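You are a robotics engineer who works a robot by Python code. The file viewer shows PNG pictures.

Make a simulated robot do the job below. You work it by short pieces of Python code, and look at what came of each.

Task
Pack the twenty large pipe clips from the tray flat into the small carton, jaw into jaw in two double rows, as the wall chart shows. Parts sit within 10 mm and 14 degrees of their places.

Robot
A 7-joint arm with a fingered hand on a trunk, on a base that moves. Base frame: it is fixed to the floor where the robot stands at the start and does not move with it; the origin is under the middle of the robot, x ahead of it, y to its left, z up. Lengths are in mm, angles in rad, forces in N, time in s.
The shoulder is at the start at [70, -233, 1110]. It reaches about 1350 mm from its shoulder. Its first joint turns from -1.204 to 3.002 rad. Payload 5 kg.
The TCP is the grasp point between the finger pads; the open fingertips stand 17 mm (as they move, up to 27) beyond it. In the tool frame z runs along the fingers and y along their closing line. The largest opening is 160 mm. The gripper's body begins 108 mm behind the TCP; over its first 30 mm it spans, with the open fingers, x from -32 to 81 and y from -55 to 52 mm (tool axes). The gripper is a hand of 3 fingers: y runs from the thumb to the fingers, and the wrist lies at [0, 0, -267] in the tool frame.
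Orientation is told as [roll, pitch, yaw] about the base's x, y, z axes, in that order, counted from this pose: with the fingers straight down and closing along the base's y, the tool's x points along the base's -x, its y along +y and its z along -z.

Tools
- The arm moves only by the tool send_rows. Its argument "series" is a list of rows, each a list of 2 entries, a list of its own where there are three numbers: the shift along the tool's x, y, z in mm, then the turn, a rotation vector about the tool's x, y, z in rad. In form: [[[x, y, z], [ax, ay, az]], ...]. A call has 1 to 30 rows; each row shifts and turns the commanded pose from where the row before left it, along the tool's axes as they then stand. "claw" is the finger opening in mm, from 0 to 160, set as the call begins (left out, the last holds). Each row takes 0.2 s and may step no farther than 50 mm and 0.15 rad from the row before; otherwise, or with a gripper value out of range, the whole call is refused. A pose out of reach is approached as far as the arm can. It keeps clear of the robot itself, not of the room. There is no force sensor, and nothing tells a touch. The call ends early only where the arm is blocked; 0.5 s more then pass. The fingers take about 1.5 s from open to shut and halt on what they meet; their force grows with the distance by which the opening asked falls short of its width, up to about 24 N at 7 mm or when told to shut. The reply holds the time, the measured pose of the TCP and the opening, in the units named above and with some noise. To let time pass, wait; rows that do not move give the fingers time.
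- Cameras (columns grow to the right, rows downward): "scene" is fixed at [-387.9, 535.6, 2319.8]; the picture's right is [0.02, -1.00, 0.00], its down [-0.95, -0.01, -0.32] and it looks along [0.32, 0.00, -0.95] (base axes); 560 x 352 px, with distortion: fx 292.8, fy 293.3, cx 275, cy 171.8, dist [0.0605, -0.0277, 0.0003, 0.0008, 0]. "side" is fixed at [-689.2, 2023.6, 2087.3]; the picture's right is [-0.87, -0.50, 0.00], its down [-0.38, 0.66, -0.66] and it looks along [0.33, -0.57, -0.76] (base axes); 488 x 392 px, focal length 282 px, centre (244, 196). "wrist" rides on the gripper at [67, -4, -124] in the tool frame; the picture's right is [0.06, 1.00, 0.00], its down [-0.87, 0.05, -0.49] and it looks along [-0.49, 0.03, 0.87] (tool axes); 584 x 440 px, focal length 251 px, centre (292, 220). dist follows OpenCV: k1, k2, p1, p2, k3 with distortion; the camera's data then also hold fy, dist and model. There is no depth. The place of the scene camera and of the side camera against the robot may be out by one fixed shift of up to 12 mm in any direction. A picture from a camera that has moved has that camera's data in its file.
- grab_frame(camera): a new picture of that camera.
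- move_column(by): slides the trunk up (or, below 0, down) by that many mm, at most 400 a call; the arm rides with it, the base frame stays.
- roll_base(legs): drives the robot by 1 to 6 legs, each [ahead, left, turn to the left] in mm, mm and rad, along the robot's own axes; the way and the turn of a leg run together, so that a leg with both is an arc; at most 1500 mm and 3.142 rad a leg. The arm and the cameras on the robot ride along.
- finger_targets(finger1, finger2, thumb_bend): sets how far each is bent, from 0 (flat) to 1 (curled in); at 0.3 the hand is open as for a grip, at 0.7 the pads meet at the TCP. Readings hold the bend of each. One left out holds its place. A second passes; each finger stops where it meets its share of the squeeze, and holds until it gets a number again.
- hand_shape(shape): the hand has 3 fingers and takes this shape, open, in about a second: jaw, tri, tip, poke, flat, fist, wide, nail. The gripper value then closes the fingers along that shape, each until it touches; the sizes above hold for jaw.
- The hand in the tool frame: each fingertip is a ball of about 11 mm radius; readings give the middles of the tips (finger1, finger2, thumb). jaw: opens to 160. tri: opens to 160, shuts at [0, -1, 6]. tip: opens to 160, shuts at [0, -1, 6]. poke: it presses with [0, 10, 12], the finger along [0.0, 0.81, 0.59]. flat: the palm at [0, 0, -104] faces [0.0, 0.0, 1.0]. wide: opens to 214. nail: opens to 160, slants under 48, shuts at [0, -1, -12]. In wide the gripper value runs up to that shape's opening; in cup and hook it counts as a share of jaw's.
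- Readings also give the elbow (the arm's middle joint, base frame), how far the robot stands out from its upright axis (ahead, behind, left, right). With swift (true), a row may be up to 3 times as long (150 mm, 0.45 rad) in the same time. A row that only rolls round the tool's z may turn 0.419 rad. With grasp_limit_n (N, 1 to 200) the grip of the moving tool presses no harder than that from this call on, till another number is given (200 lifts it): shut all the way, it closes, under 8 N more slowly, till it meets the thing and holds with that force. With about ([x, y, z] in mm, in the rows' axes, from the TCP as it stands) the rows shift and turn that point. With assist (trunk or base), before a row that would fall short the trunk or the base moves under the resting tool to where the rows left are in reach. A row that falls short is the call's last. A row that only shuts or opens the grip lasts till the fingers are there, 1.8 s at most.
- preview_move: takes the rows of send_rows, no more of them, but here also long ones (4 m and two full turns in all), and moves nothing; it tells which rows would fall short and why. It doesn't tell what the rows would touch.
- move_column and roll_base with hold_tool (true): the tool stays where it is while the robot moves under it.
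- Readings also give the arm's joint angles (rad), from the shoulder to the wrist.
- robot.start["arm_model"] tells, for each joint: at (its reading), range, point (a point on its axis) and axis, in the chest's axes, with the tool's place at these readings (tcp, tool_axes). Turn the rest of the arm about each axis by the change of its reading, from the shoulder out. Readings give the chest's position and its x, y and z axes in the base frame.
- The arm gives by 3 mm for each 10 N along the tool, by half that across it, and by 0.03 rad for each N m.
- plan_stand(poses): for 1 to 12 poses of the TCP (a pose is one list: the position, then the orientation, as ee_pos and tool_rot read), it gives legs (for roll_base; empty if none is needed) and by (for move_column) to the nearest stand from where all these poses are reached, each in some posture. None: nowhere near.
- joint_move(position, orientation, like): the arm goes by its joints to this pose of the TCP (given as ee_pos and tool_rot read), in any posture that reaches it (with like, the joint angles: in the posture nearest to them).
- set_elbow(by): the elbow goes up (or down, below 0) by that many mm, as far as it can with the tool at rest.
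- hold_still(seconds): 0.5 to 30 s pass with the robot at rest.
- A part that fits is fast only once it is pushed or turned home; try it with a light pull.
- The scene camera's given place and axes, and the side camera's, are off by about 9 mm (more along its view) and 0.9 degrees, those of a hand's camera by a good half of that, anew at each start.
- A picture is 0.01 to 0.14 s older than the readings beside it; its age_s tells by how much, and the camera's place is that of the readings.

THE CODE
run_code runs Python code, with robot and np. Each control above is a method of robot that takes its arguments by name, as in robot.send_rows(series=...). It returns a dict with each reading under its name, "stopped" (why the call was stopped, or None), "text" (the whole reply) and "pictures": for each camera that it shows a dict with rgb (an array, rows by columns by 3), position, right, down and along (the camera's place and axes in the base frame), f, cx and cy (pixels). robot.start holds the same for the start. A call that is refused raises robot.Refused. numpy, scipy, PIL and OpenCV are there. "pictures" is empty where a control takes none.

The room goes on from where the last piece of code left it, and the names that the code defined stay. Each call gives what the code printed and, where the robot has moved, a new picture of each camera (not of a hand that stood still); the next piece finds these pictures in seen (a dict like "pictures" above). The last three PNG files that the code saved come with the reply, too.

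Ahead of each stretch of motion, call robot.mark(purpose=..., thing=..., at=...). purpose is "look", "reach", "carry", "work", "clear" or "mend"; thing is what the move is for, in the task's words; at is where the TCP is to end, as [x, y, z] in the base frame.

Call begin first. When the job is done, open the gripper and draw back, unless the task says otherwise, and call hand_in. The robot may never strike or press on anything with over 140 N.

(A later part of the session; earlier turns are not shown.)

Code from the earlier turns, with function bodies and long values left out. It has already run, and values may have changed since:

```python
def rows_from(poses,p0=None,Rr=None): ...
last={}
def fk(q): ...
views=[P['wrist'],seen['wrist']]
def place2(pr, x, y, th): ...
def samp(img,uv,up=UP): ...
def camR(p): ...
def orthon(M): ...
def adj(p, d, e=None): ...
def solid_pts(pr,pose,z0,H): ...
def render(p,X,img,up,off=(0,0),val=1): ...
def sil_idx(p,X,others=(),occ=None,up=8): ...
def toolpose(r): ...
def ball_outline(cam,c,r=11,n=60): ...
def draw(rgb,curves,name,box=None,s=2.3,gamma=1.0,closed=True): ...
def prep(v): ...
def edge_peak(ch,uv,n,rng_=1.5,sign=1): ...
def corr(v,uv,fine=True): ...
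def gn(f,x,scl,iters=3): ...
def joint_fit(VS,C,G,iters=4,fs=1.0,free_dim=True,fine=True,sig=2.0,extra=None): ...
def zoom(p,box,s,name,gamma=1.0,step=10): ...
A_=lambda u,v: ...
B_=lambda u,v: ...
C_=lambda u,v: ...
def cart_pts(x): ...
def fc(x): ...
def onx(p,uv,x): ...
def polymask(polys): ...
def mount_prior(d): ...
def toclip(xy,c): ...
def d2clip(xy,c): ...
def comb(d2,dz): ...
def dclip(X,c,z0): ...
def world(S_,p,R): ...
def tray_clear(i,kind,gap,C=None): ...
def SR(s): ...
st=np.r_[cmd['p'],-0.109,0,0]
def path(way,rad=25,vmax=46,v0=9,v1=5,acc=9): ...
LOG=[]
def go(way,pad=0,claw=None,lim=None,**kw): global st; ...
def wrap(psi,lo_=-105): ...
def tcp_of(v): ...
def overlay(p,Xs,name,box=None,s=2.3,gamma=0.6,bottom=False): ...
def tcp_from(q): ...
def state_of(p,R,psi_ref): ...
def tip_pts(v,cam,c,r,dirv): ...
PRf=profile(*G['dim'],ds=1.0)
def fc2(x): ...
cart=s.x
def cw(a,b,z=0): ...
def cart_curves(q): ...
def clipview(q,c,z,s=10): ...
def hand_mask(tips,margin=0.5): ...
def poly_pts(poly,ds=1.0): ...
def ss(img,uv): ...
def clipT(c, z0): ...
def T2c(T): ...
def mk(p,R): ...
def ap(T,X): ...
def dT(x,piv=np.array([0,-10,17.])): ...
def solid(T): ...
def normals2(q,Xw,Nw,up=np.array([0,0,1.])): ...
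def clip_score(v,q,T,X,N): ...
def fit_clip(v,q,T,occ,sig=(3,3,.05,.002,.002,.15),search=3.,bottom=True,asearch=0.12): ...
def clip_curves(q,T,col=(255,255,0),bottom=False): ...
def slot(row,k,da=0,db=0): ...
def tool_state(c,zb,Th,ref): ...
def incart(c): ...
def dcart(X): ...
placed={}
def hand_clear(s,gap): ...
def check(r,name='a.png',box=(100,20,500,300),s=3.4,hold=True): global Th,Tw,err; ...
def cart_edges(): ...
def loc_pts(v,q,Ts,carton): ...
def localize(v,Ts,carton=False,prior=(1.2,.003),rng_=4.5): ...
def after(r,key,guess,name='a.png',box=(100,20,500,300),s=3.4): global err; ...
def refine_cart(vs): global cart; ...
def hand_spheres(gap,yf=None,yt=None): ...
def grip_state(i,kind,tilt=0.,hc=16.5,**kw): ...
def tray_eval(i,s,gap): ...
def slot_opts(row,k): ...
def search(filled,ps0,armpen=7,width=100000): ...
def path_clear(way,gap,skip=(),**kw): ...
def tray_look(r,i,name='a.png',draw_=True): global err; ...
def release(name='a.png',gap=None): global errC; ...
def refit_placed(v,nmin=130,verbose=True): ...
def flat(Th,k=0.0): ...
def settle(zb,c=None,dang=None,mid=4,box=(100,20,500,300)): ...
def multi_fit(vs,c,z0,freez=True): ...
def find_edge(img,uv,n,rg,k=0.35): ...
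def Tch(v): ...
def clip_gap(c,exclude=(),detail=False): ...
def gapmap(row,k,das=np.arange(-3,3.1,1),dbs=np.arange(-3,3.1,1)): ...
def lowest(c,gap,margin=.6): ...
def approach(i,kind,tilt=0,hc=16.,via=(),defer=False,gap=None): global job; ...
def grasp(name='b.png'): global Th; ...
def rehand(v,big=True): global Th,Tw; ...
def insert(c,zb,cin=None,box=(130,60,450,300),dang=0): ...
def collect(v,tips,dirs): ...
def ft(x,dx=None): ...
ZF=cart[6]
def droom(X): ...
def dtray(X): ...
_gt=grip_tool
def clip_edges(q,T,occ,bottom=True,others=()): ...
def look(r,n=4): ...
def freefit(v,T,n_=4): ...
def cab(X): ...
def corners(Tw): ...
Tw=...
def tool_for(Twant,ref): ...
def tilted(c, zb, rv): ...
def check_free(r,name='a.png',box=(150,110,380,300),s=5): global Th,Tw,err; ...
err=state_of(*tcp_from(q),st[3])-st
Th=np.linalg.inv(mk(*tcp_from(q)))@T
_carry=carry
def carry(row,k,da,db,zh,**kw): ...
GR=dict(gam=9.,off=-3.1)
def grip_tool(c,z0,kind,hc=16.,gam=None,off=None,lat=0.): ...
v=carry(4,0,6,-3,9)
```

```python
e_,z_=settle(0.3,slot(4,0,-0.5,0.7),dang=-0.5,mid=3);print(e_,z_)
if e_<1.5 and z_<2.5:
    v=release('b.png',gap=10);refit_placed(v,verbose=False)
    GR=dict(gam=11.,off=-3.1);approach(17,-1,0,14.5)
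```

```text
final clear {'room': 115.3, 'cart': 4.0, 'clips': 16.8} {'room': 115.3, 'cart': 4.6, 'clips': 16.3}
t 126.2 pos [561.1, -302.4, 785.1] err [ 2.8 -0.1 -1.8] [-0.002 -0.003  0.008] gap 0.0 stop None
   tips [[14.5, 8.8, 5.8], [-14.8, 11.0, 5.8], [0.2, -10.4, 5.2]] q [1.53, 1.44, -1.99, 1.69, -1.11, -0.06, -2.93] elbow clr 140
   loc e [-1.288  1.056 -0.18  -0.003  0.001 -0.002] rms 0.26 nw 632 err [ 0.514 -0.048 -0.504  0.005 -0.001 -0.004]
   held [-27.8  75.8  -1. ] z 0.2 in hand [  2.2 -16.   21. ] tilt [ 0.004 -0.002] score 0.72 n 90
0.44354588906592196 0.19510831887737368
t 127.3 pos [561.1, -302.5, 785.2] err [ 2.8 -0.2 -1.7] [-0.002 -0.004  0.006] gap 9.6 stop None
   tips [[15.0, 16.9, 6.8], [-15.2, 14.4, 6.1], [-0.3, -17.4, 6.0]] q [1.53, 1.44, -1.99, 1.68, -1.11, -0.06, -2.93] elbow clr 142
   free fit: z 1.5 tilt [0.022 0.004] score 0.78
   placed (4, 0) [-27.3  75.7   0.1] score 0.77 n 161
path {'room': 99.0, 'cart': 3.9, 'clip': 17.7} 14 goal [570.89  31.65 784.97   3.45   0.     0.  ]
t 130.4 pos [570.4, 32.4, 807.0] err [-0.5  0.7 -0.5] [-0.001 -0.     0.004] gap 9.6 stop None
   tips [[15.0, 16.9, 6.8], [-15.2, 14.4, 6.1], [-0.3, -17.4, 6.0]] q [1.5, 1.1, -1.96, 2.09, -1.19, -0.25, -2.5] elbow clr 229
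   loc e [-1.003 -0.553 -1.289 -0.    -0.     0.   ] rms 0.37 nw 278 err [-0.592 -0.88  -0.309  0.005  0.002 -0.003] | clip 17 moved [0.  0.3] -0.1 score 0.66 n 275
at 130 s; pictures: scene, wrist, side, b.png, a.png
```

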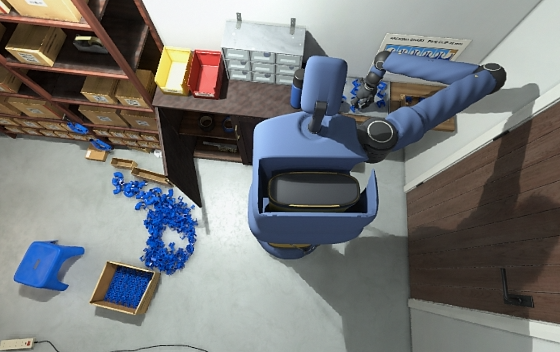

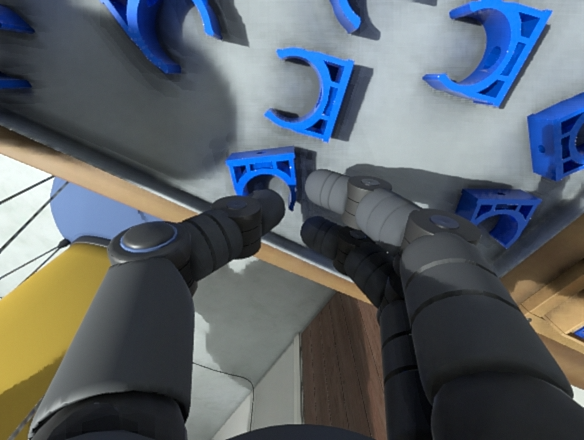

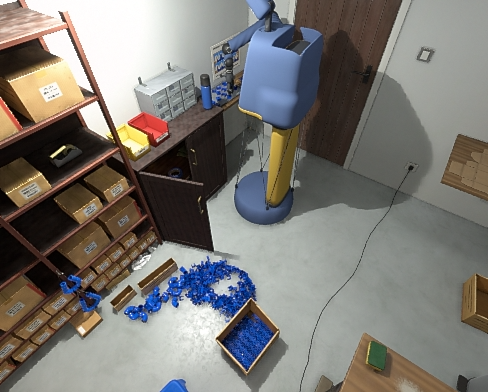

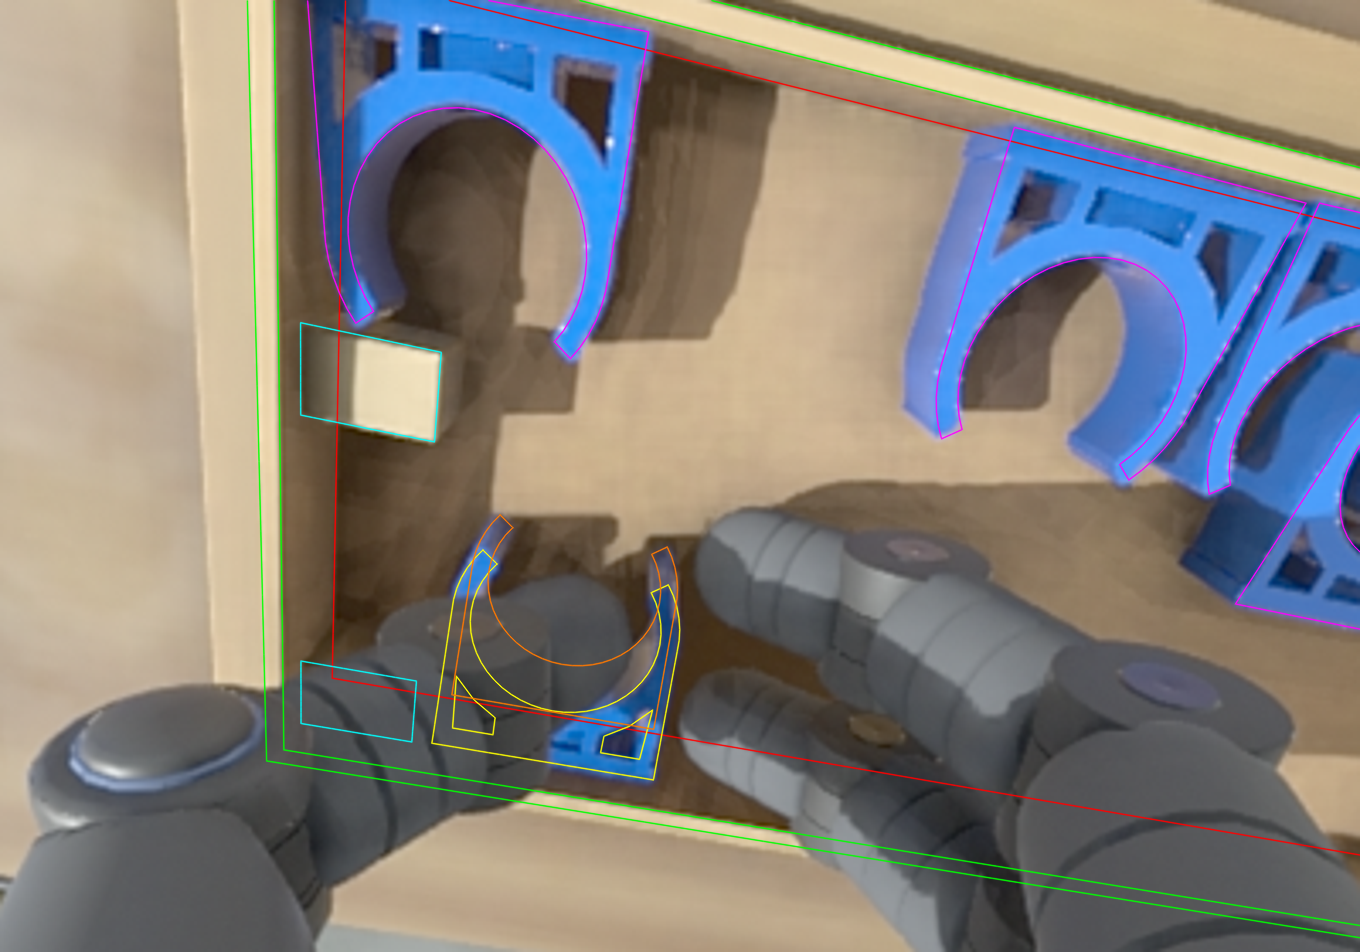

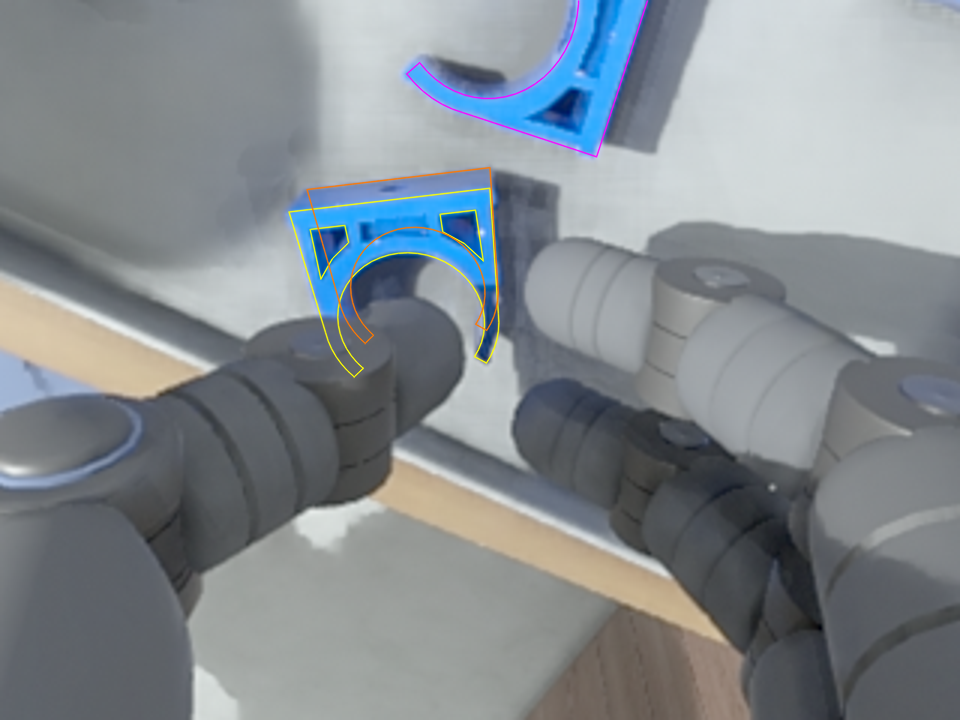

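```python
grasp()
v=carry(4,4,3,24,30);rehand(v);refit_placed(v,verbose=False)
for da,db,z in((2.5,24,2),(0,20,1),(-.4,0,.5)):
    s=tool_state(slot(4,4,da,db),ZF+z,flat(Th),job['ref']);print({k:float(x) for k,x in hand_clear(s,0).items()},{k:float(x) for k,x in hand_clear(s,8).items()},clip_gap(slot(4,4,da,db),detail=True))
```

```text
clear [142.2, 24.6, {}]
t 131.3 pos [571.6, 33.9, 785.2] err [ 0.1  1.1 -0.1] [-0.001 -0.     0.011] gap 9.6 stop None
   tips [[15.0, 16.9, 6.8], [-15.2, 14.4, 6.1], [-0.3, -17.4, 6.0]] q [1.48, 1.09, -1.97, 2.07, -1.17, -0.26, -2.51] elbow clr 229
t 132.2 pos [571.4, 33.7, 785.2] err [-0.1  0.9 -0.1] [ 0.002 -0.001  0.002] gap 0.0 stop None
   tips [[15.7, 10.5, 7.2], [-15.2, 8.9, 7.3], [0.1, -11.8, 5.7]] q [1.48, 1.09, -1.96, 2.07, -1.16, -0.26, -2.5] elbow clr 230
   in hand [ -1.6 -16.8  21.4] ang 170.4 tilt [ 0.002 -0.002] score 0.67 n 201 moved [0.9 2. ]
   hover gaps {'cart': 4.0, (1, 4): 29.2, (1, 3): 30.6, (2, 4): 13.9, (2, 3): 12.4}
path {'room': 54.0, 'cart': 99.0, 'clip': 10.7} 32 hover [ 550.92 -417.92  816.78   -0.28   -0.      0.  ] {'room': np.float64(53.9), 'cart': np.float64(17.3), 'clips': np.float64(17.7)}
t 138.5 pos [552.5, -417.1, 814.3] err [ 1.6  0.8 -2.5] [-0.001 -0.004  0.004] gap 0.0 stop None
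   tips [[14.5, 10.4, 7.3], [-15.1, 9.6, 5.4], [0.2, -9.5, 4.1]] q [1.42, 1.48, -1.8, 1.48, -1.18, 0.01, 0.28] elbow clr 136
   loc e [-0.512  0.491  0.022 -0.    -0.     0.002] rms 0.28 nw 674 err [ 0.336  0.282 -1.206  0.005 -0.001 -0.001]
   held [-22.7 -71.8   4.4] z 29.0 in hand [ -3.  -15.6  21.3] tilt [-0.007  0.011] score 0.76 n 191
   held [-22.8 -71.5   5.3] z 29.1 in hand [ -2.8 -15.4  21.2] ang 165.1 tilt [-0.013  0.013] score 0.77
{'room': 53.6, 'cart': 9.6, 'clips': -4.6} {'room': 51.9, 'cart': 10.7, 'clips': -5.5} {'cart': 3.5, (1, 4): 29.9, (1, 3): 31.0, (2, 4): 14.4, (2, 3): 12.9}
{'room': 49.6, 'cart': 7.1, 'clips': -2.5} {'room': 47.9, 'cart': 8.2, 'clips': -3.3} {'cart': 1.0, (1, 4): 32.2, (1, 3): 34.7, (2, 4): 16.8, (2, 3): 15.4}
{'room': 29.6, 'cart': 5.0, 'clips': -2.4} {'room': 27.9, 'cart': 3.0, 'clips': -3.2} {'cart': 0.6, (1, 4): 34.4, (2, 4): 17.1, (2, 3): 17.7}
at 139 s; pictures: scene, wrist, side, b.png, a.png
```

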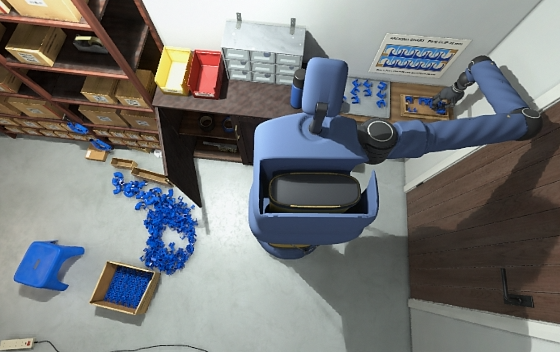

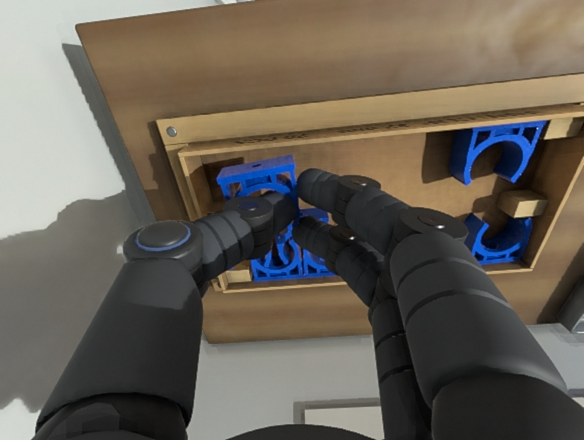

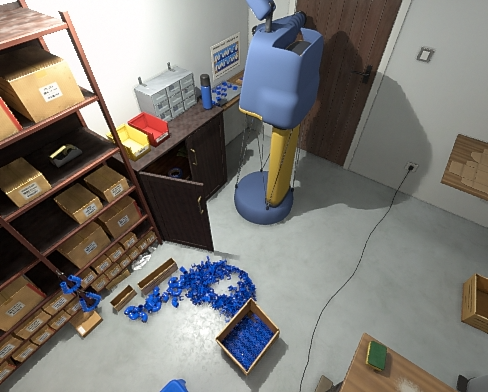

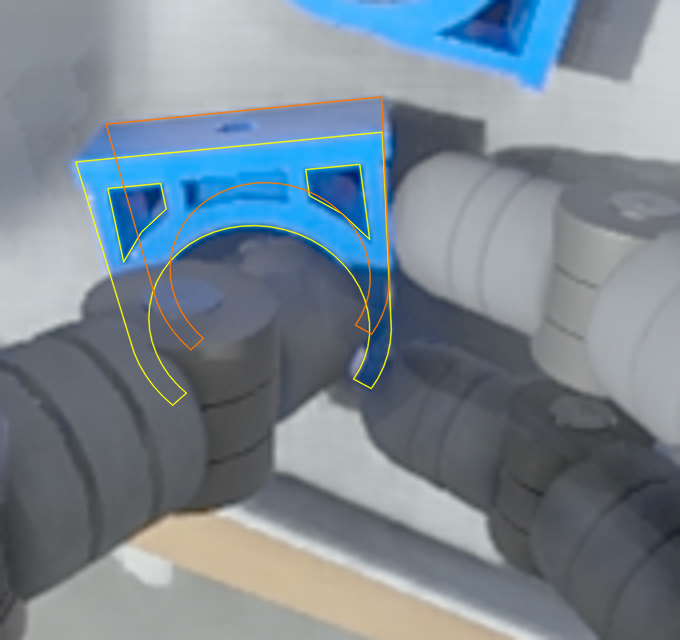

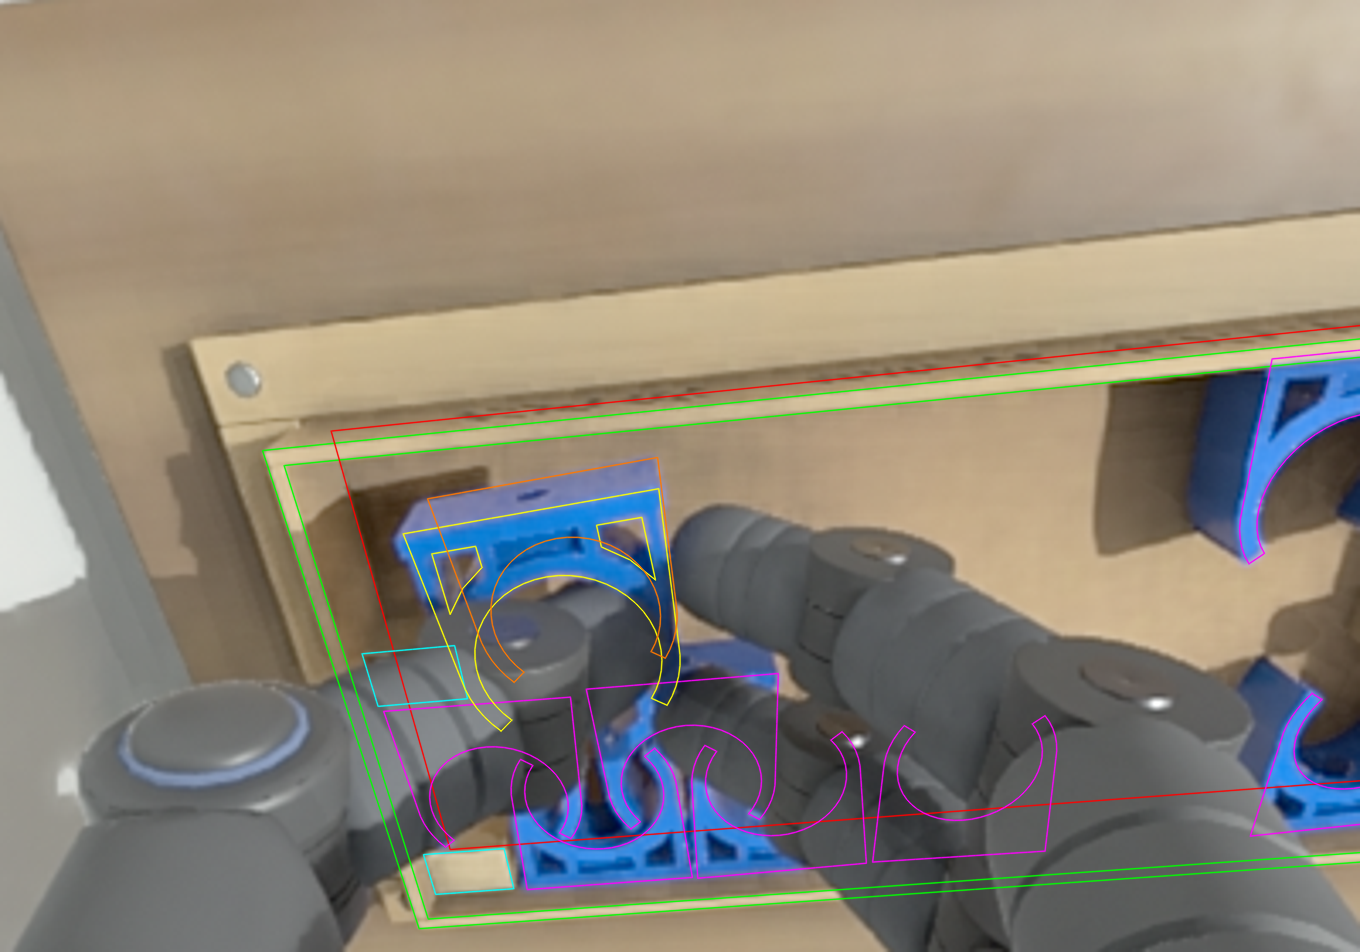

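```python
import inspect
v=check(None) if False else None
print(PRf.min(0),PRf.max(0),len(PRf))
```

```text
[-20.62474455 -27.3733956 ] [20.62474455 11.77294649] 197
at 139 s; pictures: none, as the robot has not moved
```

```python
gapmap(4,4,np.arange(-2,5.1,1),np.array([-1,0,1,2,4,8,12,16,20,24,28.]))
for da in (-0.5,0.5,1.5):
  for db in (24,20,12,6,0):
    c=slot(4,4,da,db)
    print(da,db,'lowest gap1',lowest(c,1),'gap8',lowest(c,8),'gap10',lowest(c,10),clip_gap(c,detail=True))
v=views[-1];print(v.keys())
v=check(LOG[-1][1])
```

```text
db [-1.  0.  1.  2.  4.  8. 12. 16. 20. 24. 28.]
da -2.0  [-1. -1. -1. -1. -1. -1. -1. -1. -1. -1. -1.]
da -1.0  [-0. -0. -0. -0. -0. -0. -0. -0. -0. -0. -0.]
da  0.0  [1. 1. 1. 1. 1. 1. 1. 1. 1. 1. 1.]
da  1.0  [1.  1.4 1.4 1.4 1.4 1.4 1.4 2.  2.  2.  2. ]
da  2.0  [0.4 0.4 0.4 0.4 0.4 0.4 0.4 3.  3.  3.  3. ]
da  3.0  [-0.6 -0.6 -0.6 -0.6 -0.6 -0.6 -0.5  2.5  4.   4.   4. ]
da  4.0  [-1.6 -1.6 -1.6 -1.6 -1.6 -1.6 -0.9  2.   5.   5.   5. ]
da  5.0  [-2.6 -2.6 -2.6 -2.6 -2.6 -2.6 -1.1  1.6  5.2  6.   6. ]
-0.5 24 lowest gap1 8.800000000000002 gap8 10.050000000000002 gap10 10.300000000000002 {'cart': 0.5, (1, 4): 32.9, (1, 3): 33.9, (2, 4): 17.4, (2, 3): 15.9}
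-0.5 20 lowest gap1 8.800000000000002 gap8 10.050000000000002 gap10 10.300000000000002 {'cart': 0.5, (1, 4): 32.7, (1, 3): 35.1, (2, 4): 17.3, (2, 3): 15.9}
-0.5 12 lowest gap1 8.800000000000002 gap8 10.050000000000002 gap10 10.300000000000002 {'cart': 0.5, (1, 4): 33.8, (2, 4): 17.3, (2, 3): 15.9}
-0.5 6 lowest gap1 8.800000000000002 gap8 10.050000000000002 gap10 10.300000000000002 {'cart': 0.5, (1, 4): 35.8, (2, 4): 17.2, (2, 3): 16.0}
-0.5 0 lowest gap1 8.800000000000002 gap8 10.050000000000002 gap10 10.300000000000002 {'cart': 0.5, (1, 4): 34.5, (2, 4): 17.2, (2, 3): 17.8}
0.5 24 lowest gap1 10.050000000000002 gap8 11.050000000000002 gap10 11.300000000000002 {'cart': 1.5, (1, 4): 31.9, (1, 3): 33.0, (2, 4): 16.4, (2, 3): 14.9}
0.5 20 lowest gap1 10.050000000000002 gap8 11.050000000000002 gap10 11.300000000000002 {'cart': 1.5, (1, 4): 31.7, (1, 3): 34.2, (2, 4): 16.3, (2, 3): 14.9}
0.5 12 lowest gap1 10.300000000000002 gap8 11.050000000000002 gap10 11.300000000000002 {'cart': 1.5, (1, 4): 32.9, (2, 4): 16.3, (2, 3): 14.9}
0.5 6 lowest gap1 10.300000000000002 gap8 11.050000000000002 gap10 11.300000000000002 {'cart': 1.5, (1, 4): 34.9, (2, 4): 16.2, (2, 3): 15.0}
0.5 0 lowest gap1 10.300000000000002 gap8 11.050000000000002 gap10 11.300000000000002 {'cart': 1.5, (1, 4): 33.6, (2, 4): 16.2, (2, 3): 16.9}
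1.5 24 lowest gap1 11.050000000000002 gap8 11.800000000000002 gap10 12.050000000000002 {'cart': 2.5, (1, 4): 30.9, (1, 3): 32.0, (2, 4): 15.4, (2, 3): 13.9}
1.5 20 lowest gap1 11.050000000000002 gap8 11.800000000000002 gap10 12.050000000000002 {'cart': 2.5, (1, 4): 30.7, (1, 3): 33.3, (2, 4): 15.3, (2, 3): 13.9}
1.5 12 lowest gap1 11.300000000000002 gap8 11.800000000000002 gap10 12.050000000000002 {'cart': 0.9, (1, 4): 31.9, (1, 3): 37.0, (2, 4): 15.3, (2, 3): 13.9}
1.5 6 lowest gap1 11.300000000000002 gap8 11.800000000000002 gap10 12.050000000000002 {'cart': 0.9, (1, 4): 34.0, (2, 4): 15.2, (2, 3): 14.0}
1.5 0 lowest gap1 11.300000000000002 gap8 11.800000000000002 gap10 12.050000000000002 {'cart': 0.9, (1, 4): 32.6, (2, 4): 15.2, (2, 3): 16.0}
dict_keys(['position', 'right', 'down', 'along', 'f', 'cx', 'cy', 'age_s', 'rgb', 'poss', 'r', 'occ', 'occ2', 'T', 'Tk', 'Lg', 'coarse', 'e', 'q', 'rms', 'nw'])
   loc e [-0.523  0.477  0.011 -0.    -0.     0.002] rms 0.28 nw 685 err [ 0.335  0.276 -1.212  0.005 -0.001 -0.001]
   held [-22.9 -71.6   5.2] z 29.4 in hand [ -2.8 -15.4  20.9] tilt [-0.014  0.014] score 0.78 n 190
at 139 s; pictures: a.png
```

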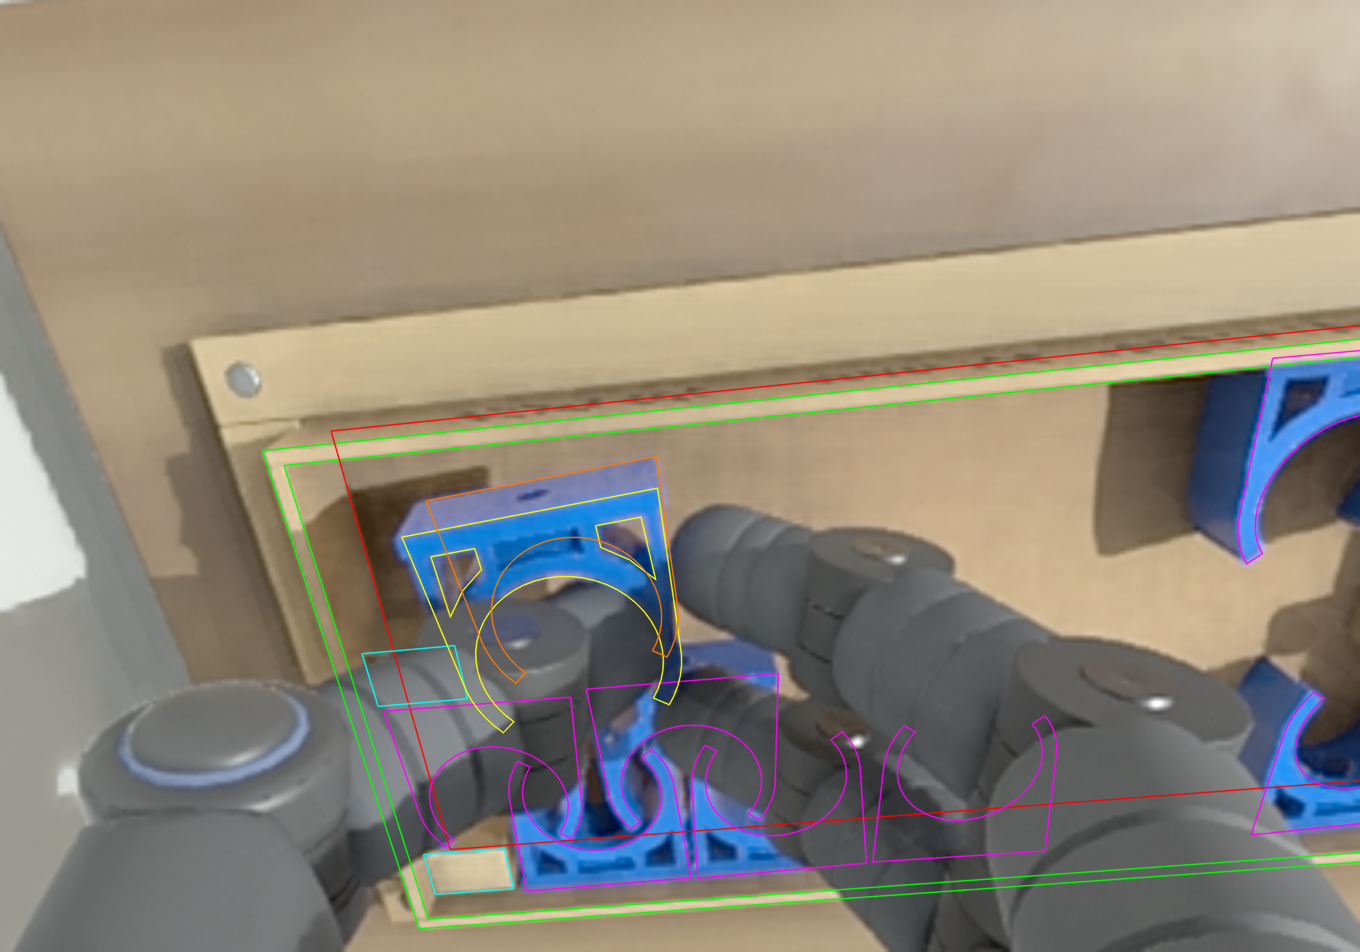

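```python
print(cart)
T0=flat(Th,.3);E=err*[1,1,1,1,0,0]
f=lambda da,db,z:tool_state(slot(4,4,da,db),ZF+z,T0,job['ref'])-E
robot.mark(purpose='carry',thing='pipe clip',at=f(0,0,10.5)[:3].tolist())
r=go([f(2.5,22,23),f(1.0,19,12)],v0=4,v1=3,acc=4,rad=4)
v=check(r);print(clip_gap(T2c(Tw),detail=True))
```

```text
[ 580.16187302 -364.53978497   -0.10774865  239.62524631  111.34531321    2.97332802  765.29405598  790.53083931   19.88082597   13.06676796   17.08024013
    0.10723985]
t 140.2 pos [549.6, -425.6, 797.8] err [ 1.7 -1.1 -1.5] [ 0.    -0.001  0.008] gap 0.0 stop None
   tips [[14.5, 10.4, 7.3], [-15.1, 9.6, 5.4], [0.2, -9.5, 4.1]] q [1.39, 1.48, -1.81, 1.46, -1.14, 0.03, 0.35] elbow clr 134
   loc e [-1.316  0.198  0.471  0.     0.001  0.   ] rms 0.31 nw 624 err [ 0.537 -0.952 -1.052  0.007  0.001  0.001]
   held [-26.4 -79.7  -0.1] z 12.1 in hand [ -2.6 -15.6  20.8] tilt [-0.001  0.011] score 0.64 n 195
{'cart': 1.9, (1, 4): 31.5, (1, 3): 34.8, (2, 4): 15.9, (2, 3): 14.4}
at 140 s; pictures: scene, wrist, side, a.png
```

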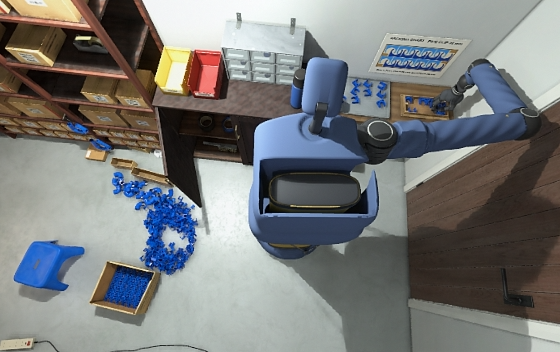

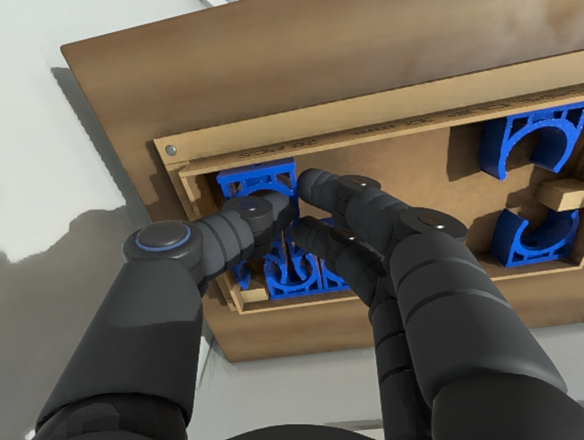

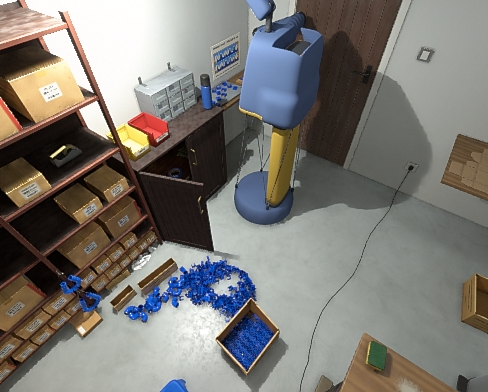

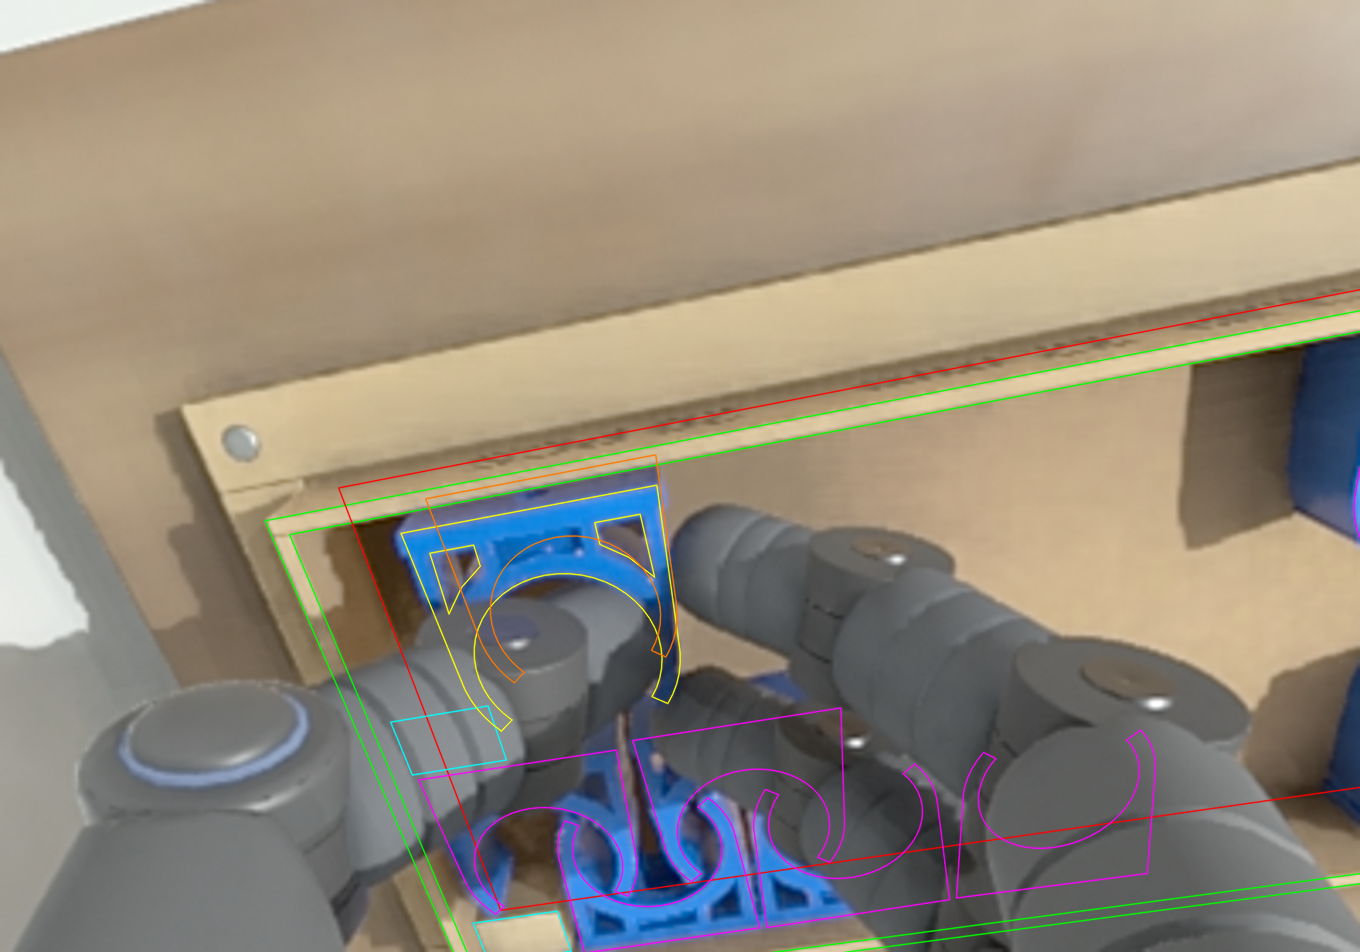

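```python
T0=flat(Th,.3);E=err*[1,1,1,1,0,0]
f=lambda da,db,z:tool_state(slot(4,4,da,db),ZF+z,T0,job['ref'])-E
print(hand_clear(f(0,0,10.5)+E,1),hand_clear(f(0,0,10.5)+E,8))
job['c']=slot(4,4)
r=go([f(0.1,13,11),f(0.0,0.2,10.5)],v0=3,v1=2.5,acc=3,rad=3)
v=check(r);print(clip_gap(T2c(Tw),detail=True))
```

```text
{'room': np.float64(29.4), 'cart': np.float64(7.1), 'clips': np.float64(0.7)} {'room': np.float64(27.9), 'cart': np.float64(7.0), 'clips': np.float64(0.0)}
t 141.4 pos [547.2, -441.6, 796.9] err [ 2.1  0.1 -0.8] [ 0.001 -0.003  0.006] gap 0.0 stop None
   tips [[14.5, 10.4, 7.3], [-15.1, 9.6, 5.4], [0.2, -9.5, 4.1]] q [1.38, 1.48, -1.8, 1.42, -1.14, 0.04, 0.32] elbow clr 138
   loc e [-1.145 -0.711  0.689  0.001 -0.    -0.001] rms 0.30 nw 458 err [ 1.173 -0.262 -0.873  0.007  0.001 -0.002]
   held [-26.6 -96.5  -0. ] z 10.8 in hand [ -2.8 -15.7  20.7] tilt [0.008 0.012] score 0.64 n 195
{'cart': 1.6, (1, 4): 33.6, (2, 4): 15.9, (2, 3): 16.4}
at 141 s; pictures: scene, wrist, side, a.png
```

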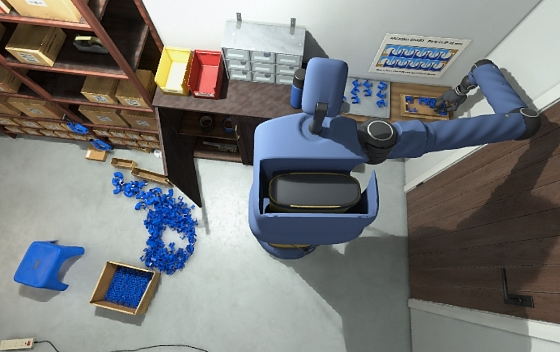

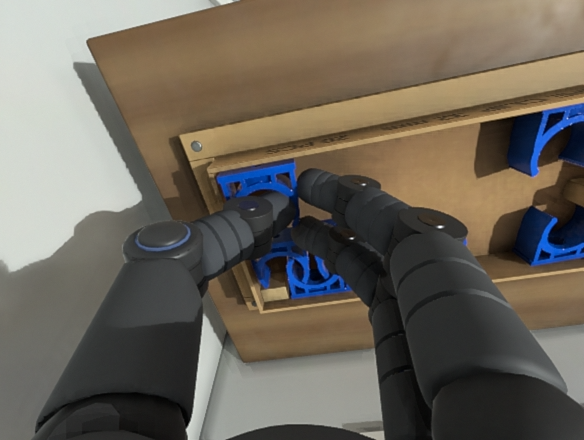

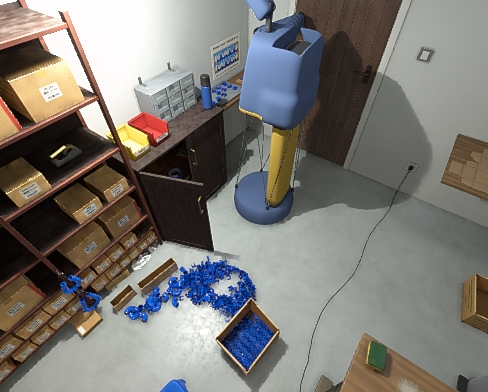

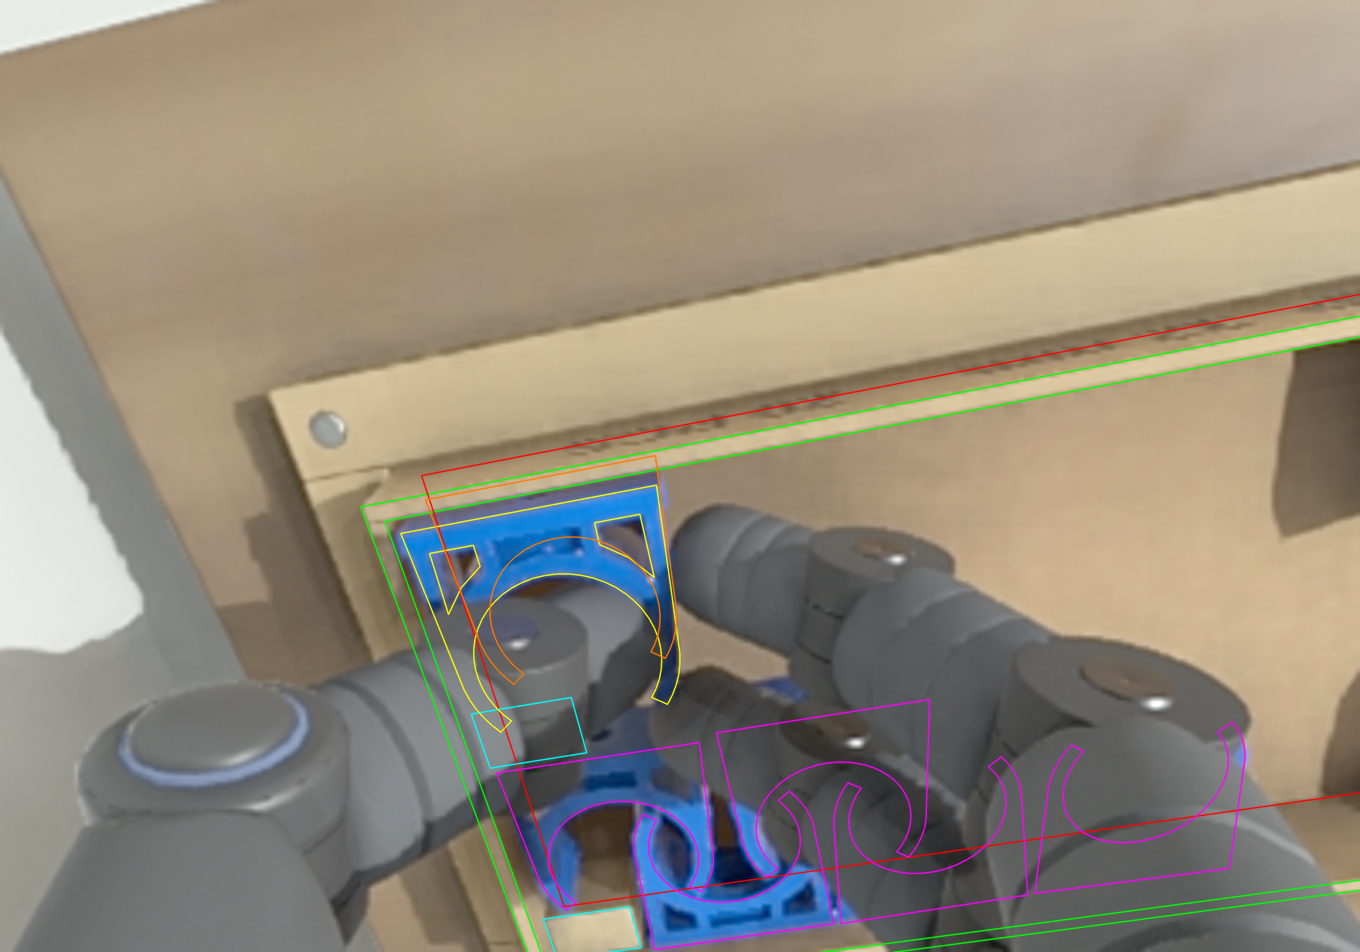

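```python
v=release(gap=9)
```

```text
t 142.5 pos [547.0, -441.9, 796.9] err [ 1.9 -0.2 -0.8] [-0.    -0.005  0.006] gap 7.8 stop None
   tips [[14.3, 15.0, 7.4], [-14.2, 14.5, 6.3], [0.0, -15.8, 5.3]] q [1.38, 1.48, -1.8, 1.42, -1.14, 0.04, 0.32] elbow clr 138
   free fit: z -0.6 tilt [0.018 0.01 ] score 0.82
   placed (4, 4) [-24.9 -95.9  -3.3] score 0.82 n 188
at 143 s; pictures: scene, wrist, side, a.png
```

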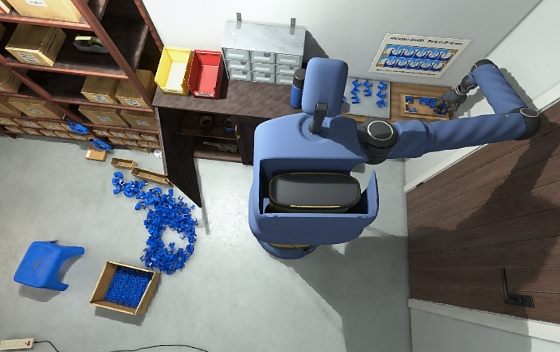

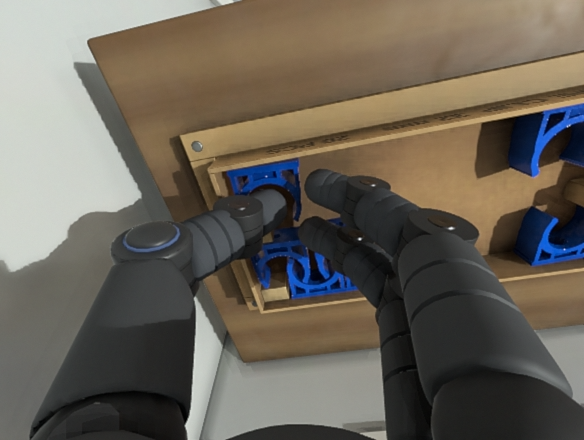

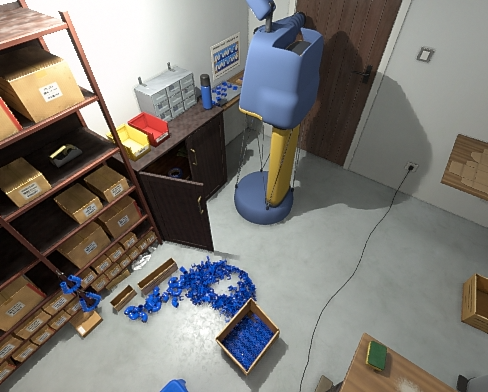

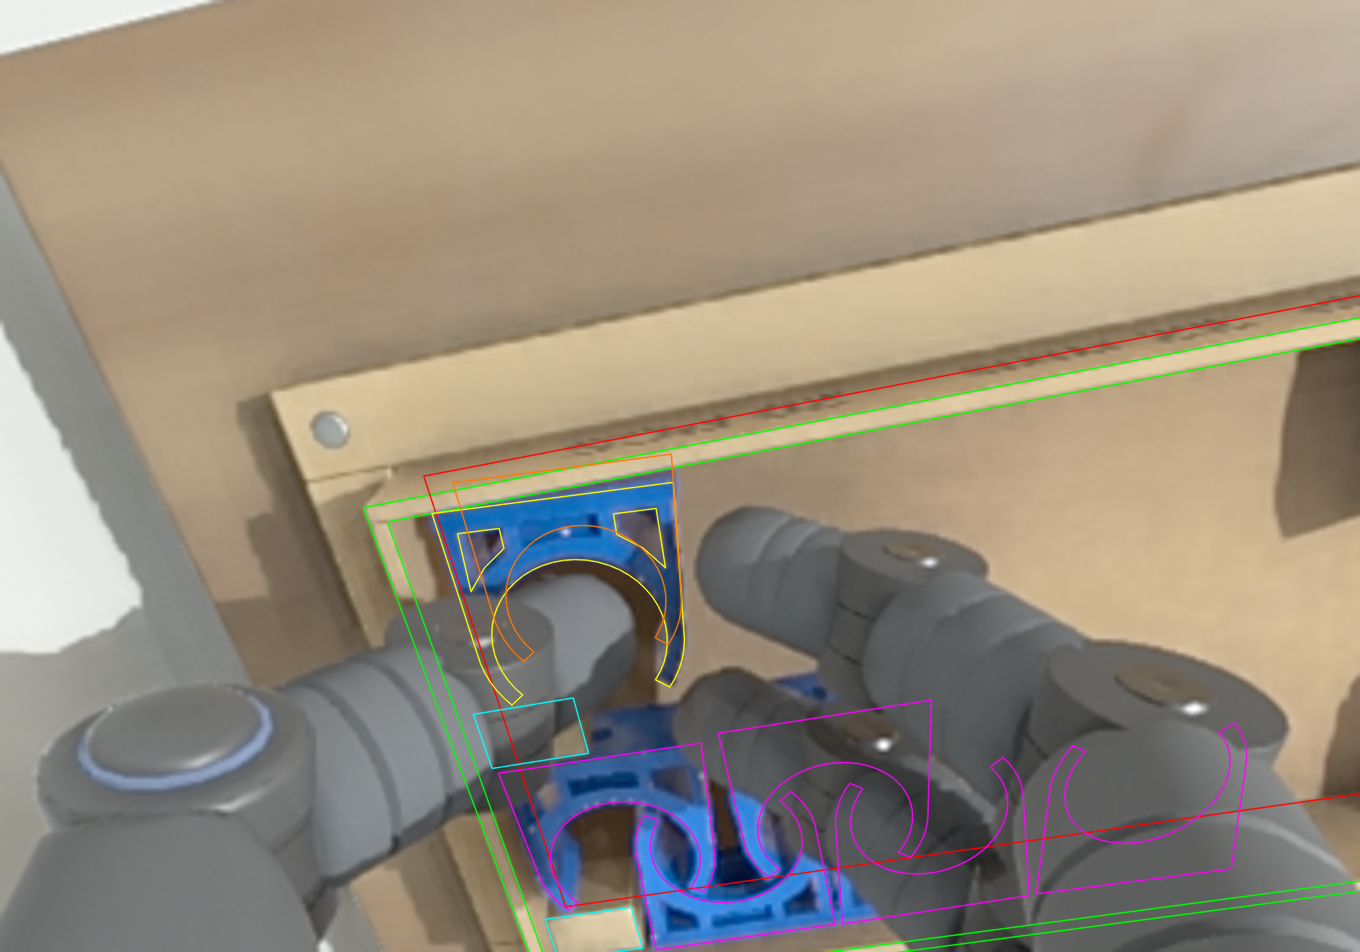

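```python
refit_placed(v,100)
print({k:incart(c).tolist() for k,c in placed.items()})
sv=dict(placed)
placed[(4,3)]=slot(4,3,0,0.5)
gapmap(3,4,np.arange(-3,4.1,1),np.arange(-3,4.1,1))
placed[(4,4)]=slot(4,4,-.5,0)
gapmap(3,4,np.arange(-3,4.1,1),np.arange(-3,4.1,1))
placed.clear();placed.update(sv)
s0=st+err*[1,1,1,1,0,0]
ea=np.r_[np.cos(cart[2]),np.sin(cart[2]),0,0,0,0];eb=np.r_[-np.sin(cart[2]),np.cos(cart[2]),0,0,0,0];ez=np.r_[0,0,1.,0,0,0]
def tipgaps(s,tips=None):
    tips=np.array(last['fingertips'] if tips is None else tips);X=world(np.c_[tips,[11]*3],s[:3],SR(s))
    return [dict(cart=round(float(dcart(x[None])[0]-11),1),**{str(k):round(float(dclip(x[None],c,ZF)[0]-11),1) for k,c in placed.items() if dclip(x[None],c,ZF)[0]<17}) for x in X]
for da in (0,-2,-4,-6,-8):
    print(da,tipgaps(s0+ea*da-ez*min(2,-da)))
```

```text
refit (1, 4) [ 28.4 -76.8   1.4] score 0.72 n 212
   refit (2, 4) [ 29.1 -99.2  -1.5] score 0.67 n 201
   refit (1, 0) [27.2 97.6  1.4] score 0.78 n 149
   refit (4, 0) [-27.4  75.7  -1.1] score 0.84 n 105
   refit (4, 4) [-25.  -95.9  -3.3] score 0.83 n 183
{(1, 4): [28.5, -76.7, 1.2], (1, 3): [28.2, -34.0, 1.3], (1, 2): [27.8, 9.7, -0.7], (2, 4): [28.9, -99.0, -1.2], (2, 3): [27.2, -53.3, -0.2], (1, 0): [27.0, 97.6, 1.9], (4, 0): [-27.5, 75.7, -0.9], (4, 4): [-24.9, -95.9, -3.3]}
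      db [-3. -2. -1.  0.  1.  2.  3.  4.]
da -3.0  [-2.9 -3.1 -3.4 -3.7 -4.  -4.3 -4.8 -5.2]
da -2.0  [-1.9 -2.2 -2.4 -2.7 -3.  -3.5 -3.9 -4.4]
da -1.0  [-1.  -1.2 -1.4 -1.8 -2.1 -2.6 -3.  -3.6]
da  0.0  [-0.2 -0.3 -0.6 -0.8 -1.2 -1.7 -2.2 -2.7]
da  1.0  [-0.8 -0.8 -0.8 -0.8 -0.8 -0.8 -1.3 -1.8]
da  2.0  [-1.8 -1.8 -1.8 -1.8 -1.8 -1.8 -1.8 -1.8]
da  3.0  [-2.8 -2.8 -2.8 -2.8 -2.8 -2.8 -2.8 -2.8]
da  4.0  [-3.8 -3.8 -3.8 -3.8 -3.8 -3.8 -3.8 -3.8]
      db [-3. -2. -1.  0.  1.  2.  3.  4.]
da -3.0  [-2.4 -1.9 -1.5 -0.9 -0.9 -1.4 -1.9 -2.4]
da -2.0  [-1.6 -1.  -0.6  0.   0.1 -0.6 -1.  -1.7]
da -1.0  [-0.9 -0.3  0.5  0.9  0.9  0.5 -0.3 -1. ]
da  0.0  [-0.2  0.4  0.4  0.4  0.4  0.4  0.4 -0.5]
da  1.0  [-0.8 -0.8 -0.8 -0.8 -0.8 -0.8 -0.8 -0.8]
da  2.0  [-1.8 -1.8 -1.8 -1.8 -1.8 -1.8 -1.8 -1.8]
da  3.0  [-2.8 -2.8 -2.8 -2.8 -2.8 -2.8 -2.8 -2.8]
da  4.0  [-3.8 -3.8 -3.8 -3.8 -3.8 -3.8 -3.8 -3.8]
0 [{'cart': 9.1, '(4, 4)': 3.2}, {'cart': 19.6, '(2, 4)': 3.9, '(2, 3)': 0.3, '(4, 4)': 2.7}, {'cart': 8.1, '(4, 4)': 3.4}]
-2 [{'cart': 7.1, '(4, 4)': 2.2}, {'cart': 19.1, '(2, 4)': 4.5, '(2, 3)': 0.7, '(4, 4)': 0.6}, {'cart': 9.0, '(4, 4)': 0.6}]
-4 [{'cart': 5.1, '(4, 4)': 2.1}, {'cart': 19.1, '(2, 3)': 2.4, '(4, 4)': -0.2}, {'cart': 10.9, '(4, 4)': -0.9}]
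-6 [{'cart': 3.1, '(4, 4)': 1.8}, {'cart': 19.1, '(2, 3)': 4.3, '(4, 4)': -0.9}, {'cart': 9.1, '(4, 4)': -2.3}]
-8 [{'cart': 1.1, '(4, 4)': 1.6}, {'cart': 19.2, '(4, 4)': -1.4}, {'cart': 7.1, '(4, 4)': -3.4}]
at 143 s; pictures: none, as the robot has not moved
```

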